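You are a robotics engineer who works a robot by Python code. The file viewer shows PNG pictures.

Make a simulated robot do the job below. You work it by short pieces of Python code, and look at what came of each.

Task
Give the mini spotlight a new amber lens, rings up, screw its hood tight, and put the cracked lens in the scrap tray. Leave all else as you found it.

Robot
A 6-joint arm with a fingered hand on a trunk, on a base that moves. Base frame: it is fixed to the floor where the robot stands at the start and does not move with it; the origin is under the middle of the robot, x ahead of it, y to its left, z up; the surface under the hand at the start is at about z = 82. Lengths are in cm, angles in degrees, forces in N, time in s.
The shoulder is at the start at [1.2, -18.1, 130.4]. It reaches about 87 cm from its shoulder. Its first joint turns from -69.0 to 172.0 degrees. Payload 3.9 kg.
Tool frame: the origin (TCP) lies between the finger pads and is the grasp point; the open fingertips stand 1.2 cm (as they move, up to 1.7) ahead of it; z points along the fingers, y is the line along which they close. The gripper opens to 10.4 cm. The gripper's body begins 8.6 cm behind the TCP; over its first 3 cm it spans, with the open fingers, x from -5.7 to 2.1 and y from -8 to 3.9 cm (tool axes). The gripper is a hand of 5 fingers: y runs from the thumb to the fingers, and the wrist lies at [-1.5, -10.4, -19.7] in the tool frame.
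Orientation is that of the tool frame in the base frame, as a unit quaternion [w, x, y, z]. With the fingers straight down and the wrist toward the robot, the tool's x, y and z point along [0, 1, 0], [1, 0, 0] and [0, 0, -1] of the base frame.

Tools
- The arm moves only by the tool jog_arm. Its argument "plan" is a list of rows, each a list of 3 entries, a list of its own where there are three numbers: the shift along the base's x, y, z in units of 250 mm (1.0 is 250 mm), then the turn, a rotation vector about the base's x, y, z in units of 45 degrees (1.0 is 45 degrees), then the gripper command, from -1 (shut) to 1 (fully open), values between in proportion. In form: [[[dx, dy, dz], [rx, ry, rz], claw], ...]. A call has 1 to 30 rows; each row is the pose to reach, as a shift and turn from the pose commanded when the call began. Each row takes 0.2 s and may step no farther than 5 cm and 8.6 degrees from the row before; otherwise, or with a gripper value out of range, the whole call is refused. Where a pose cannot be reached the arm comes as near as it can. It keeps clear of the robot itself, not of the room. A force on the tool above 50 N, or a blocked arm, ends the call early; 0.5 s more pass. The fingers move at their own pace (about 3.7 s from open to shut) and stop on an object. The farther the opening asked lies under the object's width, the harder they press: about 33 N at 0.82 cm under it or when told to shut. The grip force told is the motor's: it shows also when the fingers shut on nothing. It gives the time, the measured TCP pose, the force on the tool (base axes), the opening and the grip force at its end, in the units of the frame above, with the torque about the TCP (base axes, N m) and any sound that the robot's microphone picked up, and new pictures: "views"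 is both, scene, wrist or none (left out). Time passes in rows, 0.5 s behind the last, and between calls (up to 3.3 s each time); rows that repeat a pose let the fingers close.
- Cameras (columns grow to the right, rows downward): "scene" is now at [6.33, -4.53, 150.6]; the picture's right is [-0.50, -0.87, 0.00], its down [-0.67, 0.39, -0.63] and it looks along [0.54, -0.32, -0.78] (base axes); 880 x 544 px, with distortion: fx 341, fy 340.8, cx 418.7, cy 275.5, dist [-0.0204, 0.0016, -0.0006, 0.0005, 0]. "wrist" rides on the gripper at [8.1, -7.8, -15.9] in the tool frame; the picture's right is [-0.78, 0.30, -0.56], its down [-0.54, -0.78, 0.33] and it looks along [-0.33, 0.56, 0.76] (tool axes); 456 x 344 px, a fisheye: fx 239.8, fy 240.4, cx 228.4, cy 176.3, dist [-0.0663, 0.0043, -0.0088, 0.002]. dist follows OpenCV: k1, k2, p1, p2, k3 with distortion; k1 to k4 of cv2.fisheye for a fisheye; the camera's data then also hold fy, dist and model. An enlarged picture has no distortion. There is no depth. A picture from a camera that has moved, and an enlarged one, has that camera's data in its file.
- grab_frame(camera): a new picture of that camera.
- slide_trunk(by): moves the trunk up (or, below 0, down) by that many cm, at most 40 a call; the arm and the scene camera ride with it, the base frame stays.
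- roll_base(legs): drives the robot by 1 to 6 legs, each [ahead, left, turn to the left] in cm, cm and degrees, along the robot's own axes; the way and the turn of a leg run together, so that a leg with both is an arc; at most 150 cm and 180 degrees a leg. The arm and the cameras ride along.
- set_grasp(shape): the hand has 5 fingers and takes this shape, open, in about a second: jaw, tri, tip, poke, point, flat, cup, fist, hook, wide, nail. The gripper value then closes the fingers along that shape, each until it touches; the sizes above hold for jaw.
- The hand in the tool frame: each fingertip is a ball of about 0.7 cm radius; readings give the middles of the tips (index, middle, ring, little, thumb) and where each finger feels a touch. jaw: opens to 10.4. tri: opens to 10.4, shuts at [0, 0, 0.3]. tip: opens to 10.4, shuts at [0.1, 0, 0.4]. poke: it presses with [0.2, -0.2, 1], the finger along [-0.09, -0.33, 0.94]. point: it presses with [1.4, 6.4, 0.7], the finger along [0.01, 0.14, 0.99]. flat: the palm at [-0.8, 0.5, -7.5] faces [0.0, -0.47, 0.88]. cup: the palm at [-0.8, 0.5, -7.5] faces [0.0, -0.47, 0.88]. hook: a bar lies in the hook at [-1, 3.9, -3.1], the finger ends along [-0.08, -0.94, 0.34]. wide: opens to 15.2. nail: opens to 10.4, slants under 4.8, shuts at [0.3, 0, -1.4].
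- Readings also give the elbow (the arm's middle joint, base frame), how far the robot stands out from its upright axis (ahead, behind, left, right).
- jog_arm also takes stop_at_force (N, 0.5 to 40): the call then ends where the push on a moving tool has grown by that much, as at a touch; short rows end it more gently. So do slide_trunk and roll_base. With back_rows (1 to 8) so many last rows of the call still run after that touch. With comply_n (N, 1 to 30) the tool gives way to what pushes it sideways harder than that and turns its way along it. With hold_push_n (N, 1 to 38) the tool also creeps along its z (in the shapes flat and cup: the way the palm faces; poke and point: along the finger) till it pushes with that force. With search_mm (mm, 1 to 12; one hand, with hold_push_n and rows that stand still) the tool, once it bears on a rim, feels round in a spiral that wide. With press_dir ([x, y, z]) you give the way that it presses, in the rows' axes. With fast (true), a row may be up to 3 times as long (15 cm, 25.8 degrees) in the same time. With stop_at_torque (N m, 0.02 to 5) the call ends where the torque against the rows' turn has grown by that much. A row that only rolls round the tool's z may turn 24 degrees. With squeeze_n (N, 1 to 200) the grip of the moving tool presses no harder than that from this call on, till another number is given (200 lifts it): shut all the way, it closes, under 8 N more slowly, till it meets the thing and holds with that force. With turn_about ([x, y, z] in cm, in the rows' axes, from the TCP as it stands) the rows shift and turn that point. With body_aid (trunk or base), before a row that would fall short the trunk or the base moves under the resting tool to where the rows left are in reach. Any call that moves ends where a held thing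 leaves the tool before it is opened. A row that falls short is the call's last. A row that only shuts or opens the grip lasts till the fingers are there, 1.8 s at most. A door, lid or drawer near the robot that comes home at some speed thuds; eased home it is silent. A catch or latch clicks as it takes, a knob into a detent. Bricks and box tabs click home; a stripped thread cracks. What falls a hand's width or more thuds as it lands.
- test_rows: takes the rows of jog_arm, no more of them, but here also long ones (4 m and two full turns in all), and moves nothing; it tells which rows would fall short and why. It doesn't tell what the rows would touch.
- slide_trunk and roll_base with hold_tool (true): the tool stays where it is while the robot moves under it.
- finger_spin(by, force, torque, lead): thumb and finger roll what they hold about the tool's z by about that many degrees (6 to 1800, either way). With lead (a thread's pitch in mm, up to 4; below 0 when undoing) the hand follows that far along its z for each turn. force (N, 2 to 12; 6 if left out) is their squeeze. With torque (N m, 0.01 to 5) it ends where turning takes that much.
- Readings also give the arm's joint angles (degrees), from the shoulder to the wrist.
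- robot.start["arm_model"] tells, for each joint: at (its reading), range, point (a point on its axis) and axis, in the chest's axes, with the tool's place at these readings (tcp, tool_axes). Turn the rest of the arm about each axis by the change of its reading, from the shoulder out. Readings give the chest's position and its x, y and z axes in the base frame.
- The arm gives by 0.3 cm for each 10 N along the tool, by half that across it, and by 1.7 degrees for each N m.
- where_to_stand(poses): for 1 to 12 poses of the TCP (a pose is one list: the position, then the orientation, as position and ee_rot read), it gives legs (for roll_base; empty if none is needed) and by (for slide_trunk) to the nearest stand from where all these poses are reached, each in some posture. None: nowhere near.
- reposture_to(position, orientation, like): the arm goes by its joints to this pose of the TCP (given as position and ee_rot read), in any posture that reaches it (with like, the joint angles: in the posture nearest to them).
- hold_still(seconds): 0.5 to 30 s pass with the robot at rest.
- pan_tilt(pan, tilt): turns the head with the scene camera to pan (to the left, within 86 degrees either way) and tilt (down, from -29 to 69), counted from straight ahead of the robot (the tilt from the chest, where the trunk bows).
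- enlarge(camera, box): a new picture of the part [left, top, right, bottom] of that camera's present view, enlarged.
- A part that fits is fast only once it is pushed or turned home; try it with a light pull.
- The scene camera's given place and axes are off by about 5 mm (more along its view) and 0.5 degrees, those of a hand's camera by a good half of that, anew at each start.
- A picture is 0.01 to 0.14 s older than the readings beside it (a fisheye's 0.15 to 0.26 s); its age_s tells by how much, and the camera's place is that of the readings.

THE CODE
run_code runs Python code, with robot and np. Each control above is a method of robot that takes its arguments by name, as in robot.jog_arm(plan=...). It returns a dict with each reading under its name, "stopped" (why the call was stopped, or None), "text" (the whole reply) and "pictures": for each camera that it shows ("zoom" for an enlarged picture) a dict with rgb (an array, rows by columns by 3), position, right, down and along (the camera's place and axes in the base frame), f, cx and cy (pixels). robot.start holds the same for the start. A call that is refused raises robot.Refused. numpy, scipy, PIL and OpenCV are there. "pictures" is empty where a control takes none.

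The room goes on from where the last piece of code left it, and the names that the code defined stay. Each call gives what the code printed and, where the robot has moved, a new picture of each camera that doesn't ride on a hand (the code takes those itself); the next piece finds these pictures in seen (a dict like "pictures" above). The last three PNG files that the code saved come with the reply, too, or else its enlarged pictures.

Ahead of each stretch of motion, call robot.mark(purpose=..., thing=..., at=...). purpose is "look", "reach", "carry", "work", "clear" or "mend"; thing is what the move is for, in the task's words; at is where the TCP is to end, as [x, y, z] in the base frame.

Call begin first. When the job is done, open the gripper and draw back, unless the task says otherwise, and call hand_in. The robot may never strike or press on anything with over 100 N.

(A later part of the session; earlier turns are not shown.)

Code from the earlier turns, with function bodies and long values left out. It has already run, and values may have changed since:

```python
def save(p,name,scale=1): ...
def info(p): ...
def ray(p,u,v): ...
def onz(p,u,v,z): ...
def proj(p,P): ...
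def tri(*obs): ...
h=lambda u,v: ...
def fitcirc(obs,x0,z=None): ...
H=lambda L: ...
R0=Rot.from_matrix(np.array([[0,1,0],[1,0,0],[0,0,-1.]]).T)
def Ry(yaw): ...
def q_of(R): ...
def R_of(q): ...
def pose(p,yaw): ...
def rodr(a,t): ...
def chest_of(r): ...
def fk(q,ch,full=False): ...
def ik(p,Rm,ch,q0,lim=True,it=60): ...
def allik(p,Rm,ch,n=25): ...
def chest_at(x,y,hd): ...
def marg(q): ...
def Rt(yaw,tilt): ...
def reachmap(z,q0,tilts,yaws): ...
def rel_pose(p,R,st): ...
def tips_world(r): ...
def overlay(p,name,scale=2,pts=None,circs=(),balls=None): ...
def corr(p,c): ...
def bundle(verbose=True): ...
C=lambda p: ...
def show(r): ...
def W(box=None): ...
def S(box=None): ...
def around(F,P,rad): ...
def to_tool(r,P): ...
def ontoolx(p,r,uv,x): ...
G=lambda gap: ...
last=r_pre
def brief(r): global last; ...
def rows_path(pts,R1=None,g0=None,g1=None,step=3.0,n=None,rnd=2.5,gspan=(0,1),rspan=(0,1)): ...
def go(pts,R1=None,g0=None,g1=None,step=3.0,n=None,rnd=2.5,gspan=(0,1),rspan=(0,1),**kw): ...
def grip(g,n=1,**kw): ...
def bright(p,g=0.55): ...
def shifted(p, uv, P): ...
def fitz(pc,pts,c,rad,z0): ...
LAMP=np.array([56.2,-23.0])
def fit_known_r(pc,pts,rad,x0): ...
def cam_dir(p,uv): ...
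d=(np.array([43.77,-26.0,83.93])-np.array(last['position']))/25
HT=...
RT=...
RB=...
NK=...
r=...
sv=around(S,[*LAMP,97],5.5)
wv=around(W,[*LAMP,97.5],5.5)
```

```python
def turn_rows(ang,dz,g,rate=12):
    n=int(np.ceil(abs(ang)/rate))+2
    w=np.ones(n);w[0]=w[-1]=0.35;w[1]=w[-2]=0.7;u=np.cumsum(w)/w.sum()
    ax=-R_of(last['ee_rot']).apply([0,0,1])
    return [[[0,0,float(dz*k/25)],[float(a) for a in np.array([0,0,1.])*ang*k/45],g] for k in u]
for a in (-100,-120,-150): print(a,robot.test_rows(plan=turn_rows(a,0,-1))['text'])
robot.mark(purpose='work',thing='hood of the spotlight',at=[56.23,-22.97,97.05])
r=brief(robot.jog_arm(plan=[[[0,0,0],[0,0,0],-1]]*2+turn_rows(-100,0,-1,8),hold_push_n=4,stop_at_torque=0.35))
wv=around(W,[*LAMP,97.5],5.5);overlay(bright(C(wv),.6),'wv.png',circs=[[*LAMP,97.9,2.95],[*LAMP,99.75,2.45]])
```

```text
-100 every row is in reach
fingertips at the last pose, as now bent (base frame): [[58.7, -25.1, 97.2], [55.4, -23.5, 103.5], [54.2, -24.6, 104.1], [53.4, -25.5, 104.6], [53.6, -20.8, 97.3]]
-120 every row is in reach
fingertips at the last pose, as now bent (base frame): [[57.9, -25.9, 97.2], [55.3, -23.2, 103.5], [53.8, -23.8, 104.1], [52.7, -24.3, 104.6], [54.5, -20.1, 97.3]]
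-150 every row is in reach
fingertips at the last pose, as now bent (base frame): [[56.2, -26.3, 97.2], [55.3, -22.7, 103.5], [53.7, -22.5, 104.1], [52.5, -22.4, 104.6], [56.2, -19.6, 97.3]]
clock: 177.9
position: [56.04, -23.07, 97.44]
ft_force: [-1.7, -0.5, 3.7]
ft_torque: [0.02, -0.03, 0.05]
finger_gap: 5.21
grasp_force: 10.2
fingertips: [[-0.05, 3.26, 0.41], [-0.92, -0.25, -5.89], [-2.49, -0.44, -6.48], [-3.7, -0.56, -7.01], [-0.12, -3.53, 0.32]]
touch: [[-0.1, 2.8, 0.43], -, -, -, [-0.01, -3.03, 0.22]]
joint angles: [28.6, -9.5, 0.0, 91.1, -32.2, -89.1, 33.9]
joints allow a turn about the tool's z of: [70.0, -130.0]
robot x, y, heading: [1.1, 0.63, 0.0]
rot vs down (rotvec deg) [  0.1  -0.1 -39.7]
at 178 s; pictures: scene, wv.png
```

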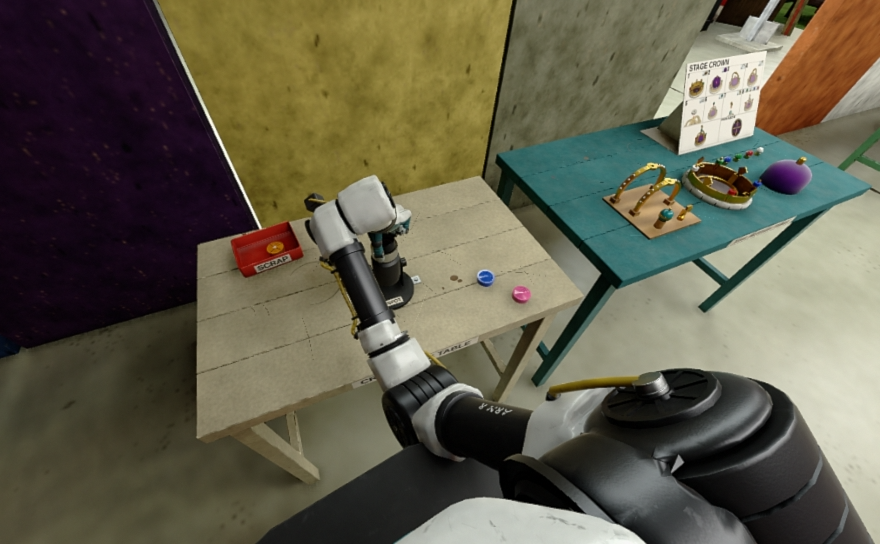

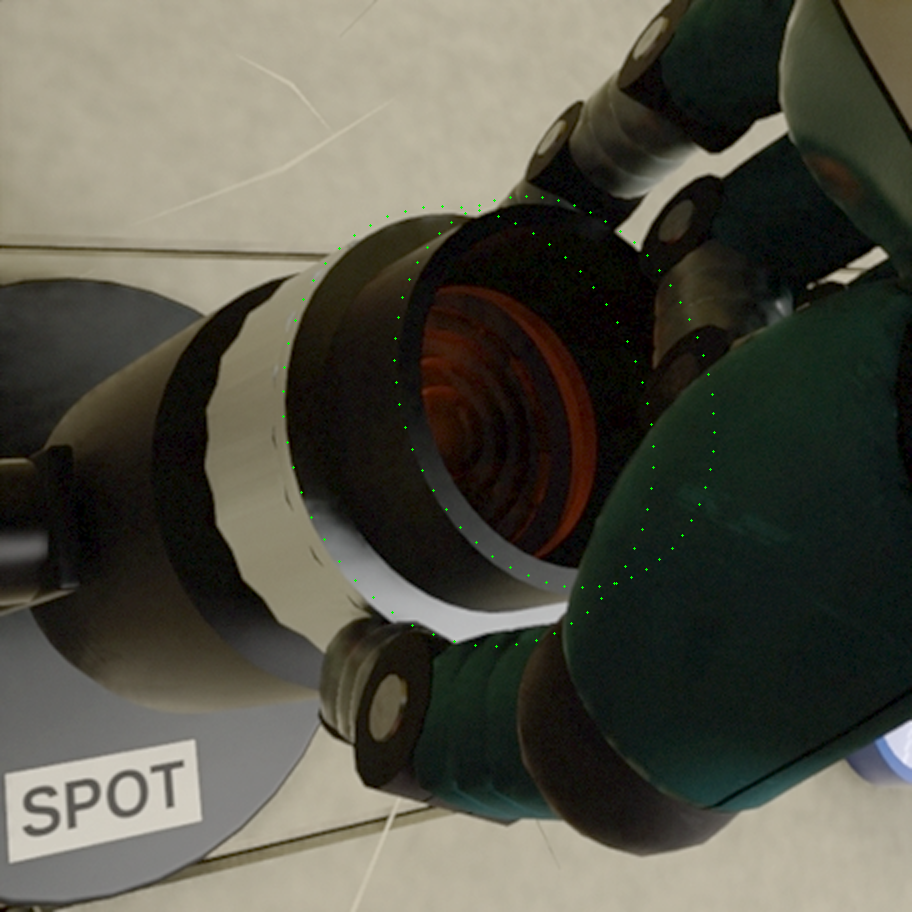

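```python
def yaw_of(r): return float(np.degrees((R_of(r['ee_rot'])*R0.inv()).as_rotvec())[2])
def line(tag,r):
    global last;last=r
    extra=[l for l in r['text'].split('\n') if l.startswith(('touch','sound','heard','stopped'))or 'sound' in l or 'hear' in l]
    print(tag,'t',r['clock'],r['position'],'yaw %.1f'%yaw_of(r),'F',r['ft_force'],'T',r['ft_torque'],'gap',r['finger_gap'],r['grasp_force'],extra);return r
total=100
def stroke(up=0.0,y_hi=72,y_lo=-66,tq=0.3,sq=12):
    global total
    back=y_hi-yaw_of(last)
    rows=[[[0,0,up/25],[0,0,0],G(7.2)]]*2 if up else [[[0,0,0],[0,0,0],G(7.2)]]
    tr=turn_rows(back,0,G(7.2),17)
    for x in tr:x[0]=[0,0,up/25]
    rows=rows+tr+[tr[-1],[tr[-1][0],tr[-1][1],-1]]
    r=line('regrip',robot.jog_arm(plan=rows,squeeze_n=sq))
    if r['stopped'] or not 4.7<r['finger_gap']<5.7: return r,True
    y0=yaw_of(r);ang=y_lo-y0
    r=line('turn  ',robot.jog_arm(plan=turn_rows(ang,0.2*ang/360,-1,12),stop_at_torque=tq))
    total+=y0-yaw_of(r);print('total',round(total))
    return r,bool(r['stopped'])
robot.mark(purpose='work',thing='hood of the spotlight',at=[56.2,-22.97,97.05])
r,stop=stroke(up=0.22)
if not stop: r,stop=stroke()
wv=around(W,[*LAMP,97.5],5.5);overlay(bright(C(wv),.6),'wv.png',circs=[[*LAMP,97.9,2.95],[*LAMP,99.75,2.45]])
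sv=around(S,[*LAMP,97],5.5);overlay(bright(C(sv),.6),'sv.png',1,circs=[[*LAMP,97.9,2.95],[*LAMP,97.3,2.95]])
```

```text
regrip t 182.9 [56.3, -22.87, 97.72] yaw 71.7 F [0.5, 0.7, -0.1] T [-0.03, 0.04, 0.06] gap 5.12 11.9 ['touch: [[-0.09, 2.89, 0.46], -, -, -, [-0.04, -2.88, 0.27]]']
turn   t 186.1 [56.05, -23.0, 97.64] yaw -66.1 F [-2.9, 0.6, 0.4] T [0.03, 0.05, 0.02] gap 5.16 12.0 ['touch: [[-0.03, 2.84, 0.49], -, -, -, [-0.11, -3.07, 0.35]]']
total 238
regrip t 191.3 [56.25, -23.05, 97.5] yaw 71.9 F [0.6, 1.4, -0.7] T [-0.01, -0.01, 0.01] gap 5.21 11.7 ['touch: [[0.0, 2.83, 0.4], -, -, -, [-0.01, -2.87, 0.28]]']
turn   t 194.5 [55.99, -22.97, 97.33] yaw -66.1 F [-2.6, -1.1, 0.3] T [0.01, 0.02, 0.01] gap 5.15 12.0 ['touch: [[0.02, 2.89, 0.39], -, -, -, [0.1, -2.88, 0.3]]']
total 376
at 195 s; pictures: scene, wv.png, sv.png
```

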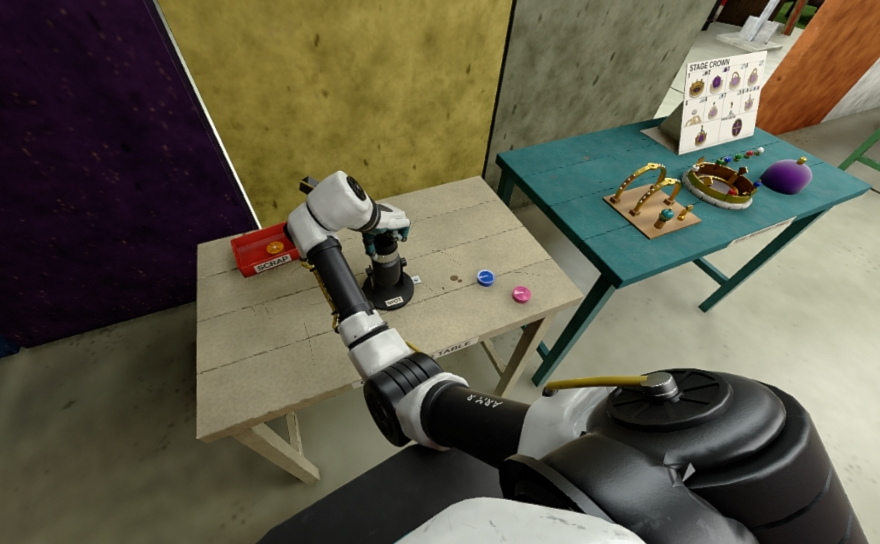

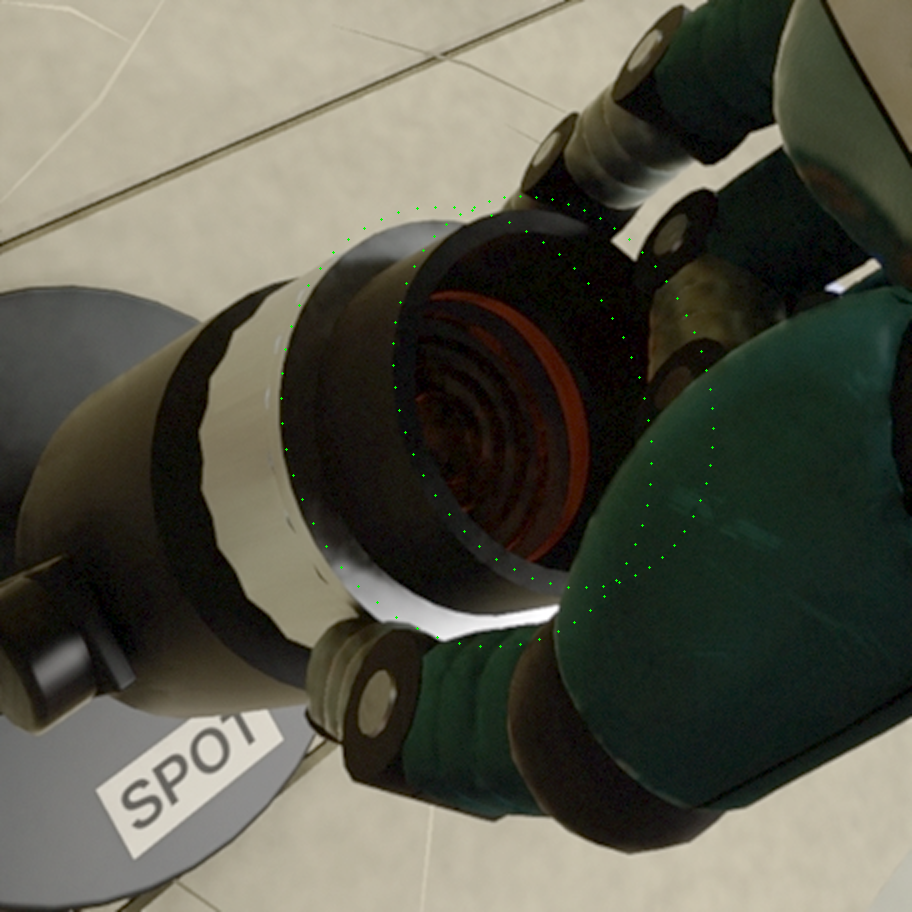

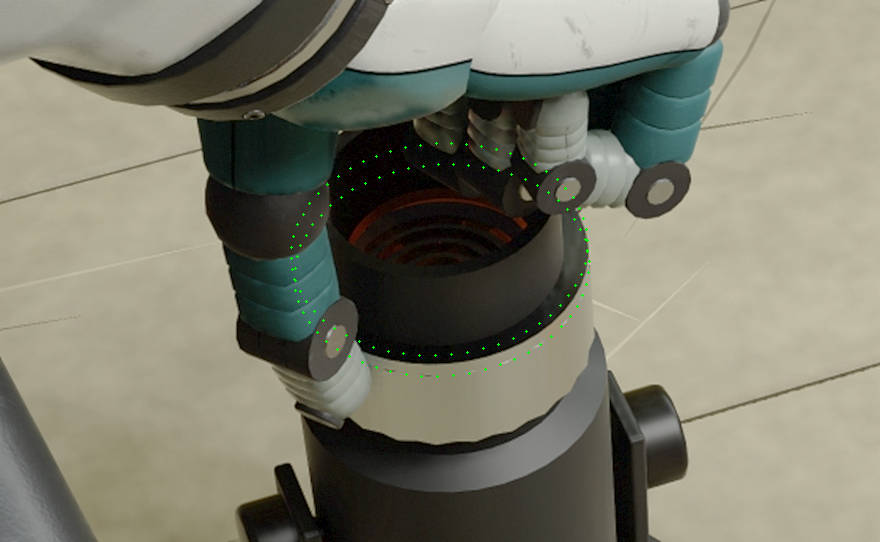

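```python
robot.mark(purpose='work',thing='hood of the spotlight',at=[56.2,-22.97,97.05])
for k in range(6):
    r,stop=stroke()
    if stop or abs(r['ft_torque'][2])>0.15: break
print(r['text'])
wv=around(W,[*LAMP,97.5],5.5);overlay(bright(C(wv),.6),'wv.png',circs=[[*LAMP,97.3,2.95],[*LAMP,99.15,2.45]])
sv=around(S,[*LAMP,97],5.5);overlay(bright(C(sv),.6),'sv.png',1,circs=[[*LAMP,97.9,2.95],[*LAMP,97.3,2.95]])
```

```text
regrip t 199.6 [56.22, -22.87, 97.38] yaw 72.3 F [0.9, 1.6, 0.1] T [-0.03, 0.01, -0.06] gap 5.23 12.1 ['touch: [[0.05, 2.77, 0.43], -, -, -, [0.03, -3.02, 0.3]]']
turn   t 202.8 [56.0, -23.07, 97.31] yaw -66.1 F [1.0, -1.8, -0.2] T [0.01, 0.03, 0.08] gap 5.16 11.9 ['touch: [[0.09, 2.86, 0.38], -, -, -, [0.08, -2.98, 0.27]]']
total 514
regrip t 208.2 [56.05, -23.02, 97.28] yaw 72.2 F [0.8, 0.7, 0.1] T [0.03, 0.0, -0.03] gap 5.17 11.7 ['touch: [[0.07, 2.9, 0.37], -, -, -, [-0.03, -2.84, 0.27]]']
turn   t 211.4 [56.11, -23.08, 97.32] yaw -66.1 F [-1.3, 2.1, 0.1] T [-0.02, 0.06, 0.03] gap 5.15 12.2 ['touch: [[0.09, 2.91, 0.42], -, -, -, [0.03, -2.97, 0.32]]']
total 652
regrip t 216.7 [56.2, -23.01, 97.37] yaw 72.1 F [0.5, 0.5, -0.2] T [0.03, -0.01, -0.04] gap 5.21 12.2 ['touch: [[0.14, 2.86, 0.43], -, -, -, [-0.12, -2.86, 0.36]]']
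turn   t 219.9 [56.05, -23.11, 97.09] yaw -65.8 F [-0.8, 0.6, 0.3] T [-0.02, -0.05, 0.02] gap 5.15 11.6 ['touch: [[0.11, 2.9, 0.47], -, -, -, [-0.05, -3.02, 0.29]]']
total 790
regrip t 225.1 [56.21, -23.08, 97.18] yaw 71.8 F [1.7, 1.8, -1.0] T [-0.03, 0.01, -0.04] gap 5.22 11.7 ['touch: [[0.13, 2.9, 0.43], -, -, -, [-0.02, -2.89, 0.26]]']
turn   t 228.3 [56.18, -22.92, 97.21] yaw -66.1 F [-0.8, -1.3, -0.3] T [0.0, -0.04, 0.08] gap 5.18 11.8 ['touch: [[0.05, 2.86, 0.47], -, -, -, [-0.1, -2.95, 0.39]]']
total 928
regrip t 233.6 [56.15, -22.89, 97.21] yaw 72.2 F [0.4, 1.7, 0.8] T [0.01, -0.02, -0.04] gap 5.26 12.4 ['touch: [[0.01, 2.91, 0.39], -, -, -, [-0.03, -2.93, 0.26]]']
turn   t 236.9 [56.27, -23.08, 97.01] yaw -66.0 F [2.8, 0.6, 0.5] T [-0.01, -0.03, 0.12] gap 5.15 11.3 ['touch: [[-0.01, 2.92, 0.32], -, -, -, [-0.05, -2.97, 0.29]]']
total 1066
regrip t 242.1 [56.12, -22.87, 97.03] yaw 71.7 F [1.1, 0.6, -0.3] T [0.02, -0.03, -0.07] gap 5.25 12.0 ['touch: [[0.16, 3.02, 0.41], -, -, -, [0.1, -2.96, 0.21]]']
turn   t 243.8 [56.26, -23.13, 96.92] yaw 35.2 F [0.6, 2.7, 0.2] T [-0.02, 0.03, 0.27] gap 5.14 11.9 ['touch: [[0.15, 2.84, 0.4], -, -, -, [0.02, -2.86, 0.35]]', 'stopped in row 5: the torque grew by the amount asked; the commanded pose is now the measured one']
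total 1103
clock: 243.8
position: [56.26, -23.13, 96.92]
ee_rot: [-0.002, 0.46, 0.888, 0.004]
ft_force: [0.6, 2.7, 0.2]
ft_torque: [-0.02, 0.03, 0.27]
finger_gap: 5.14
grasp_force: 11.9
shape: tip
fingertips: [[0.07, 3.29, 0.4], [-0.81, -0.14, -5.97], [-2.45, -0.42, -6.43], [-3.76, -0.64, -7.06], [-0.1, -3.39, 0.27]]
touch: [[0.15, 2.84, 0.4], -, -, -, [0.02, -2.86, 0.35]]
joint angles: [29.1, 12.3, 0.0, 96.5, 32.7, -92.5, -26.6]
elbow: [20.42, -24.63, 103.54]
joints allow a turn about the tool's z of: [140.0, -60.0]
trunk travel left (down, up): [-40.7, 5.0]
robot x, y, heading: [1.1, 0.63, 0.0]
stands out: [60.5, 29.4, 28.4, 35.6]
chest position: [-1.48, 0.02, 130.42]
chest axes: [[0.9999, 0.0042, -0.0093], [-0.0041, 1.0, 0.0025], [0.0093, -0.0025, 1.0]]
head pan, tilt: [-30.1, 50.5]
stopped in row 5: the torque grew by the amount asked; the commanded pose is now the measured one
at 244 s; pictures: scene, wv.png, sv.png
```

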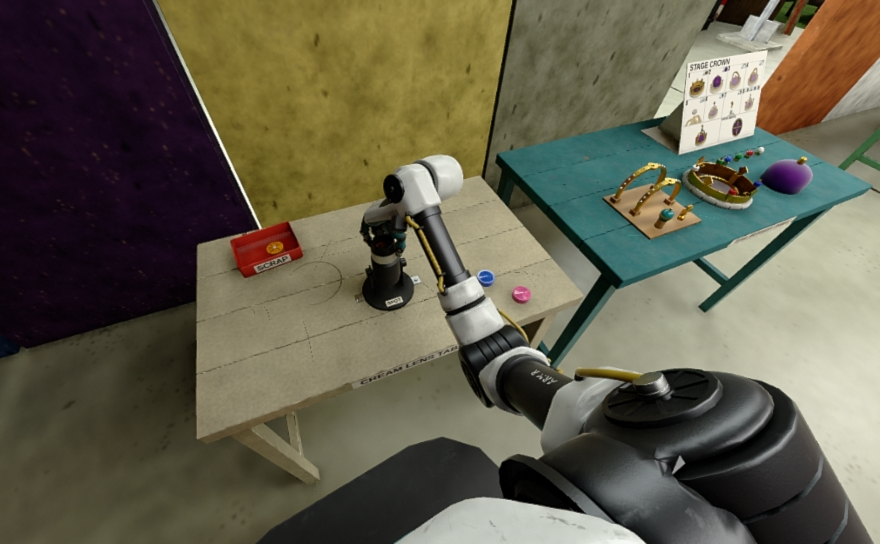

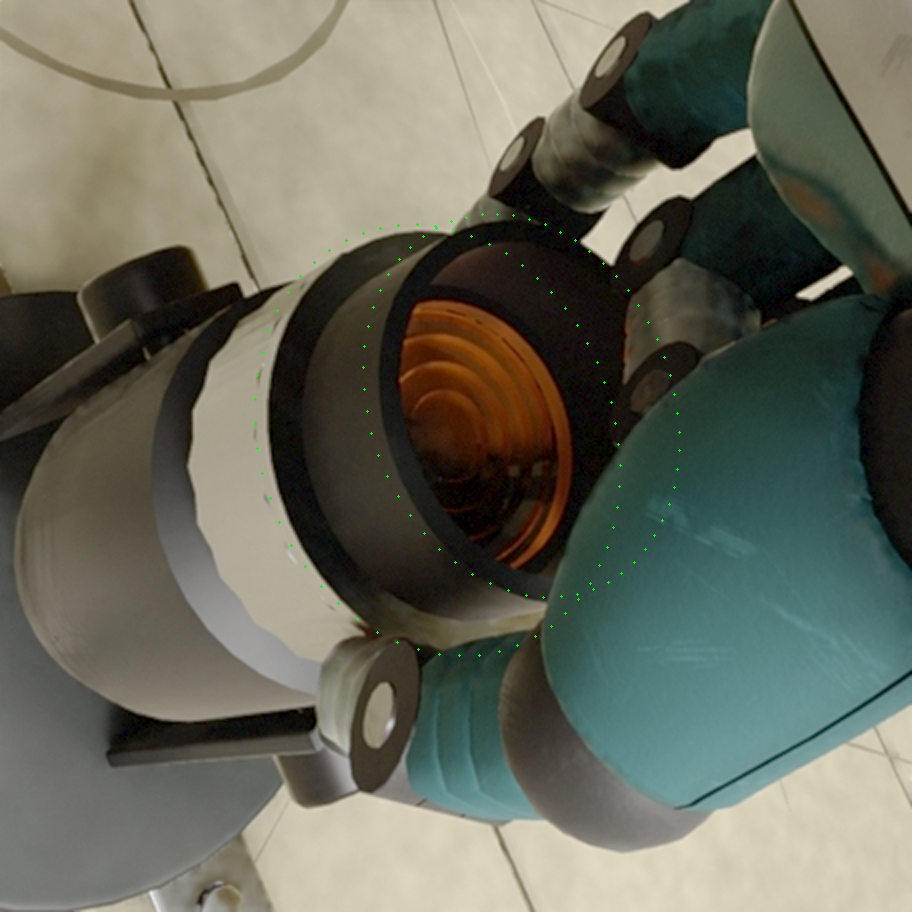

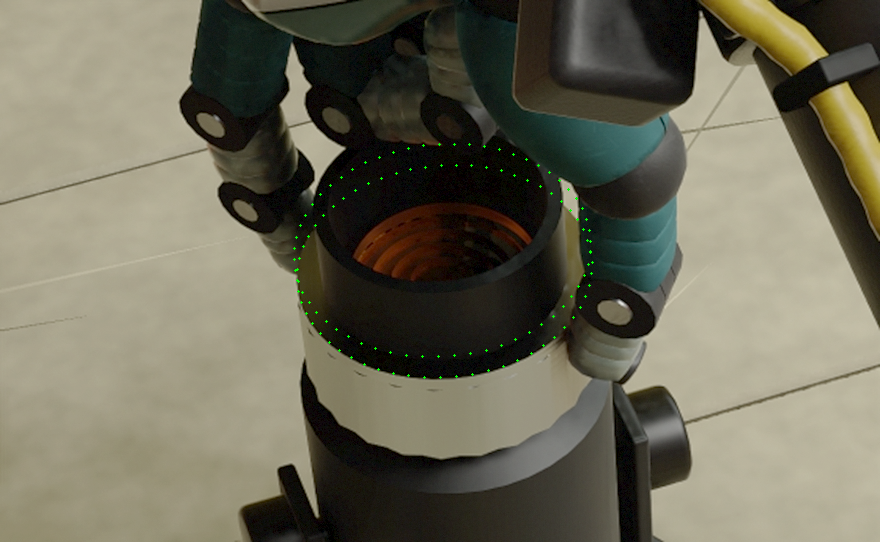

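```python
robot.mark(purpose='work',thing='hood of the spotlight',at=[56.25,-23.05,96.92])
sv_a=sv
rows=[[[0,0.05/25,0],[0,0,0],-1]]*2+[[[0,0.05/25,0],[0,0,-1.5*k/45],-1] for k in range(1,21)]
r=line('snug',robot.jog_arm(plan=rows,squeeze_n=20,stop_at_torque=0.3))
print(r['text'])
wv=around(W,[*LAMP,97.5],5.5);overlay(bright(C(wv),.6),'wv.png',circs=[[*LAMP,97.3,2.95],[*LAMP,99.15,2.45]])
sv=around(S,[*LAMP,97],5.5);overlay(bright(C(sv),.6),'sv.png',1,circs=[[*LAMP,97.9,2.95],[*LAMP,97.3,2.95]])
```

```text
snug t 245.7 [56.21, -22.98, 96.88] yaw 31.8 F [0.8, -0.1, 0.3] T [0.03, -0.05, 0.63] gap 4.88 20.3 ['touch: [[0.07, 2.96, 0.37], -, -, -, [-0.13, -2.91, 0.38]]', 'stopped in row 6: the torque grew by the amount asked; the commanded pose is now the measured one']
clock: 245.7
position: [56.21, -22.98, 96.88]
ee_rot: [-0.004, 0.486, 0.874, 0.003]
ft_force: [0.8, -0.1, 0.3]
ft_torque: [0.03, -0.05, 0.63]
finger_gap: 4.88
grasp_force: 20.3
shape: tip
fingertips: [[0.07, 3.29, 0.4], [-0.81, -0.14, -5.97], [-2.45, -0.42, -6.43], [-3.76, -0.64, -7.06], [-0.21, -3.44, 0.27]]
touch: [[0.07, 2.96, 0.37], -, -, -, [-0.13, -2.91, 0.38]]
joint angles: [28.6, 11.3, 0.0, 97.4, 30.0, -92.1, -23.8]
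elbow: [20.38, -24.17, 102.96]
joints allow a turn about the tool's z of: [140.0, -60.0]
trunk travel left (down, up): [-40.7, 5.0]
robot x, y, heading: [1.1, 0.63, 0.0]
stands out: [60.3, 29.4, 28.4, 35.0]
chest position: [-1.51, 0.07, 130.36]
chest axes: [[1.0, 0.0042, -0.0091], [-0.0042, 1.0, 0.0027], [0.0091, -0.0026, 1.0]]
head pan, tilt: [-30.1, 50.5]
stopped in row 6: the torque grew by the amount asked; the commanded pose is now the measured one
at 246 s; pictures: scene, wv.png, sv.png
```

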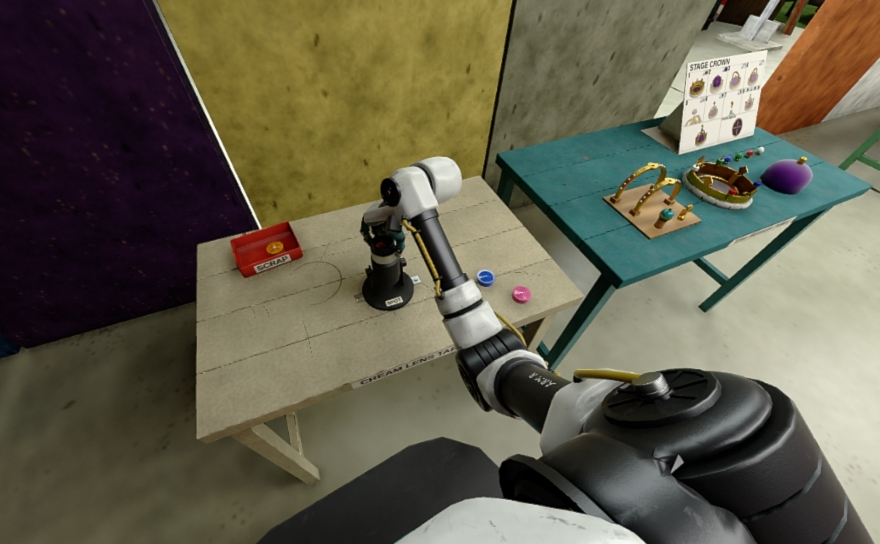

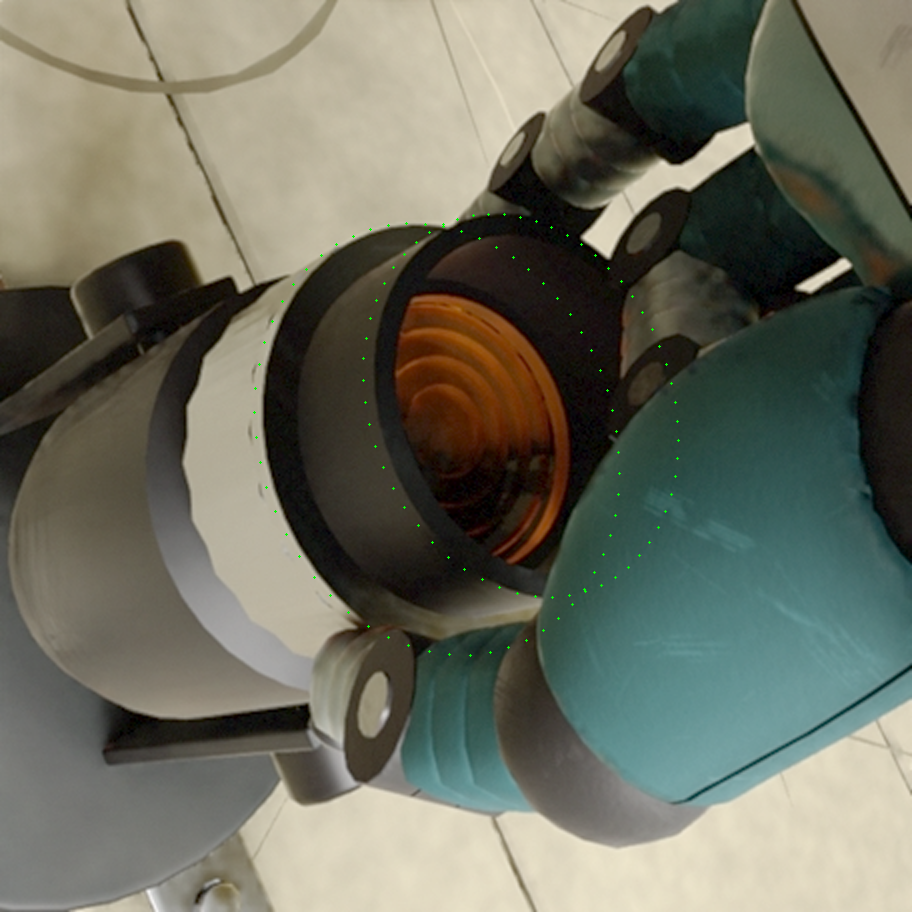

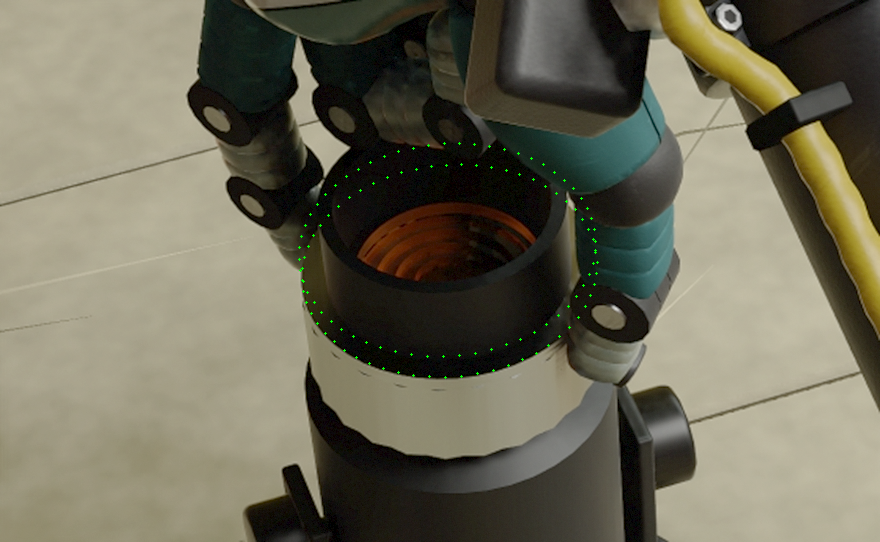

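```python
robot.mark(purpose='clear',thing='hood of the spotlight',at=[52,-40,107])
r=line('open',robot.jog_arm(plan=[[[0,0,0],[0,0,0],G(7.4)]]))
r=go([[56.21,-22.98,105],[52,-40,107]],None,G(7.4),1,step=3.0,rnd=3,gspan=(0.1,0.8))
f1=around(S,[*LAMP,95],7);save(bright(f1,.7),'f1.png')
f2=S([180,160,590,450]);save(f2,'f2.png')
f3=around(W,[*LAMP,96],5);save(bright(f3,.7),'f3.png',2)
```

```text
open t 247.0 [56.15, -22.9, 96.97] yaw 30.8 F [0.1, -0.6, 0.2] T [-0.03, -0.02, -0.02] gap 7.57 0.0 []
clock: 250.1
position: [52.09, -40.09, 106.88]
ft_force: [-0.1, 0.5, 0.2]
ft_torque: [0.0, -0.02, -0.01]
finger_gap: 9.69
grasp_force: 0.2
fingertips: [[-0.06, 5.69, 0.28], [-0.76, -0.41, -4.84], [-2.48, -0.64, -5.52], [-3.65, -0.73, -6.22], [-0.01, -5.99, 0.26]]
joint angles: [29.9, 47.0, 0.0, 98.4, 64.9, -90.2, -18.6]
joints allow a turn about the tool's z of: [110.0, -40.0]
robot x, y, heading: [1.1, 0.63, 0.0]
rot vs down (rotvec deg) [ 0.4 -0.1 30.8]
at 251 s; pictures: scene, f1.png, f2.png, f3.png
```

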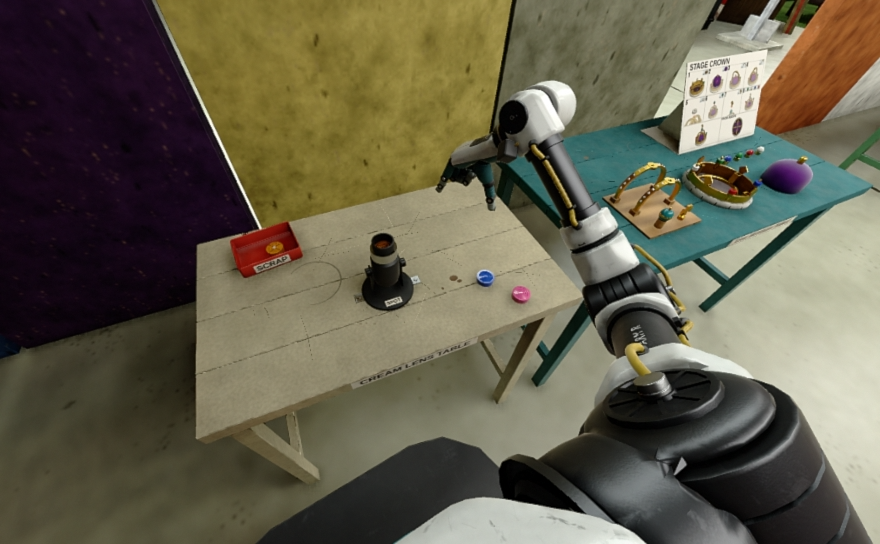

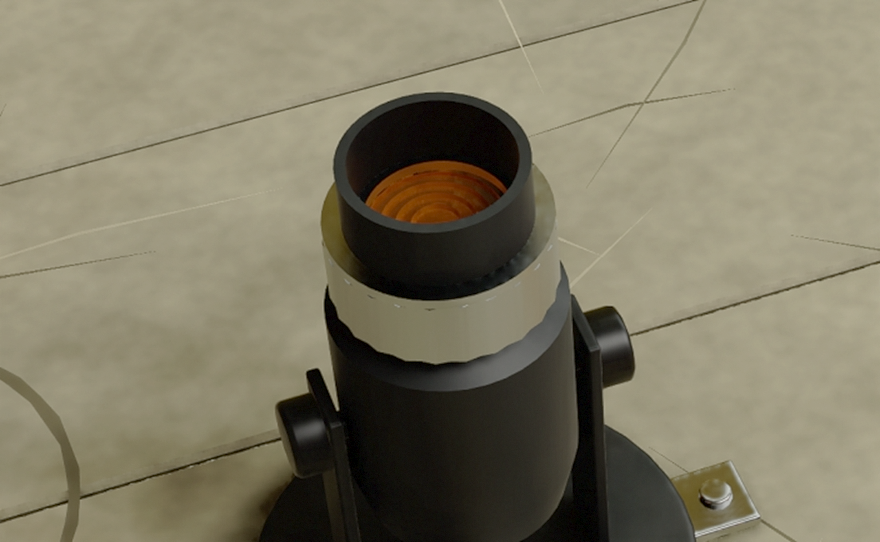

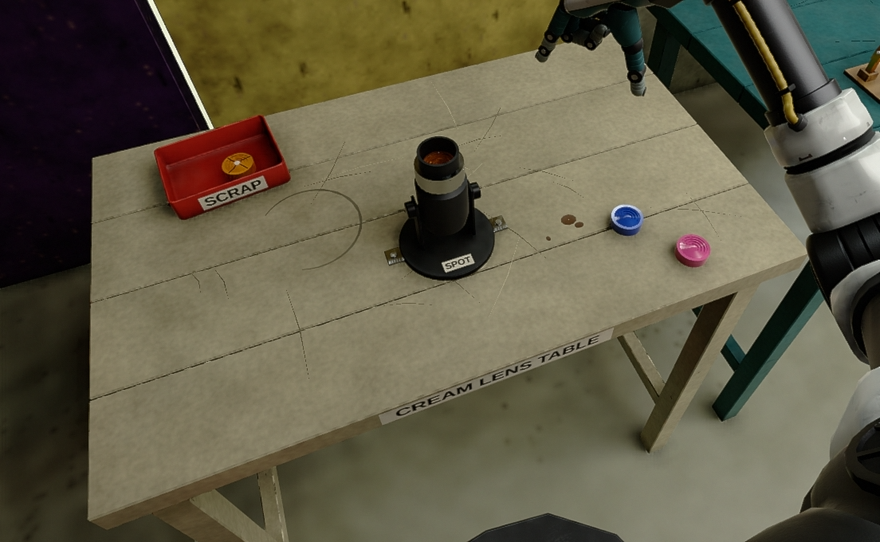

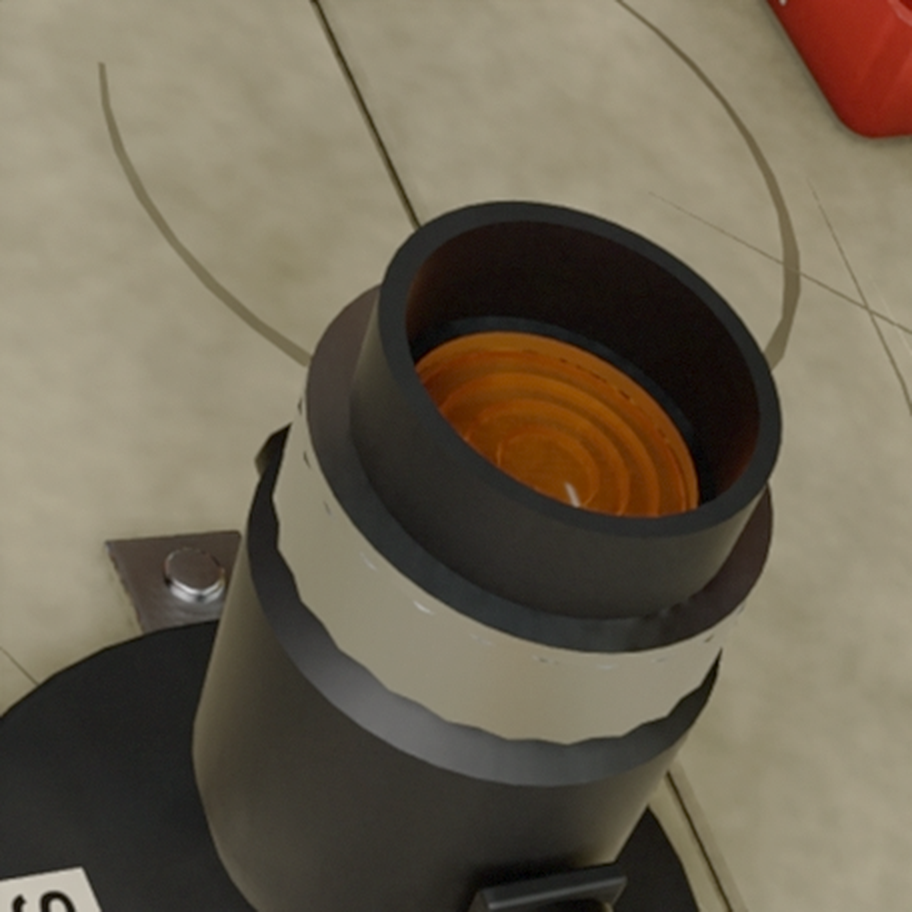

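Request:
hand_in()

```text
Handed in.
```

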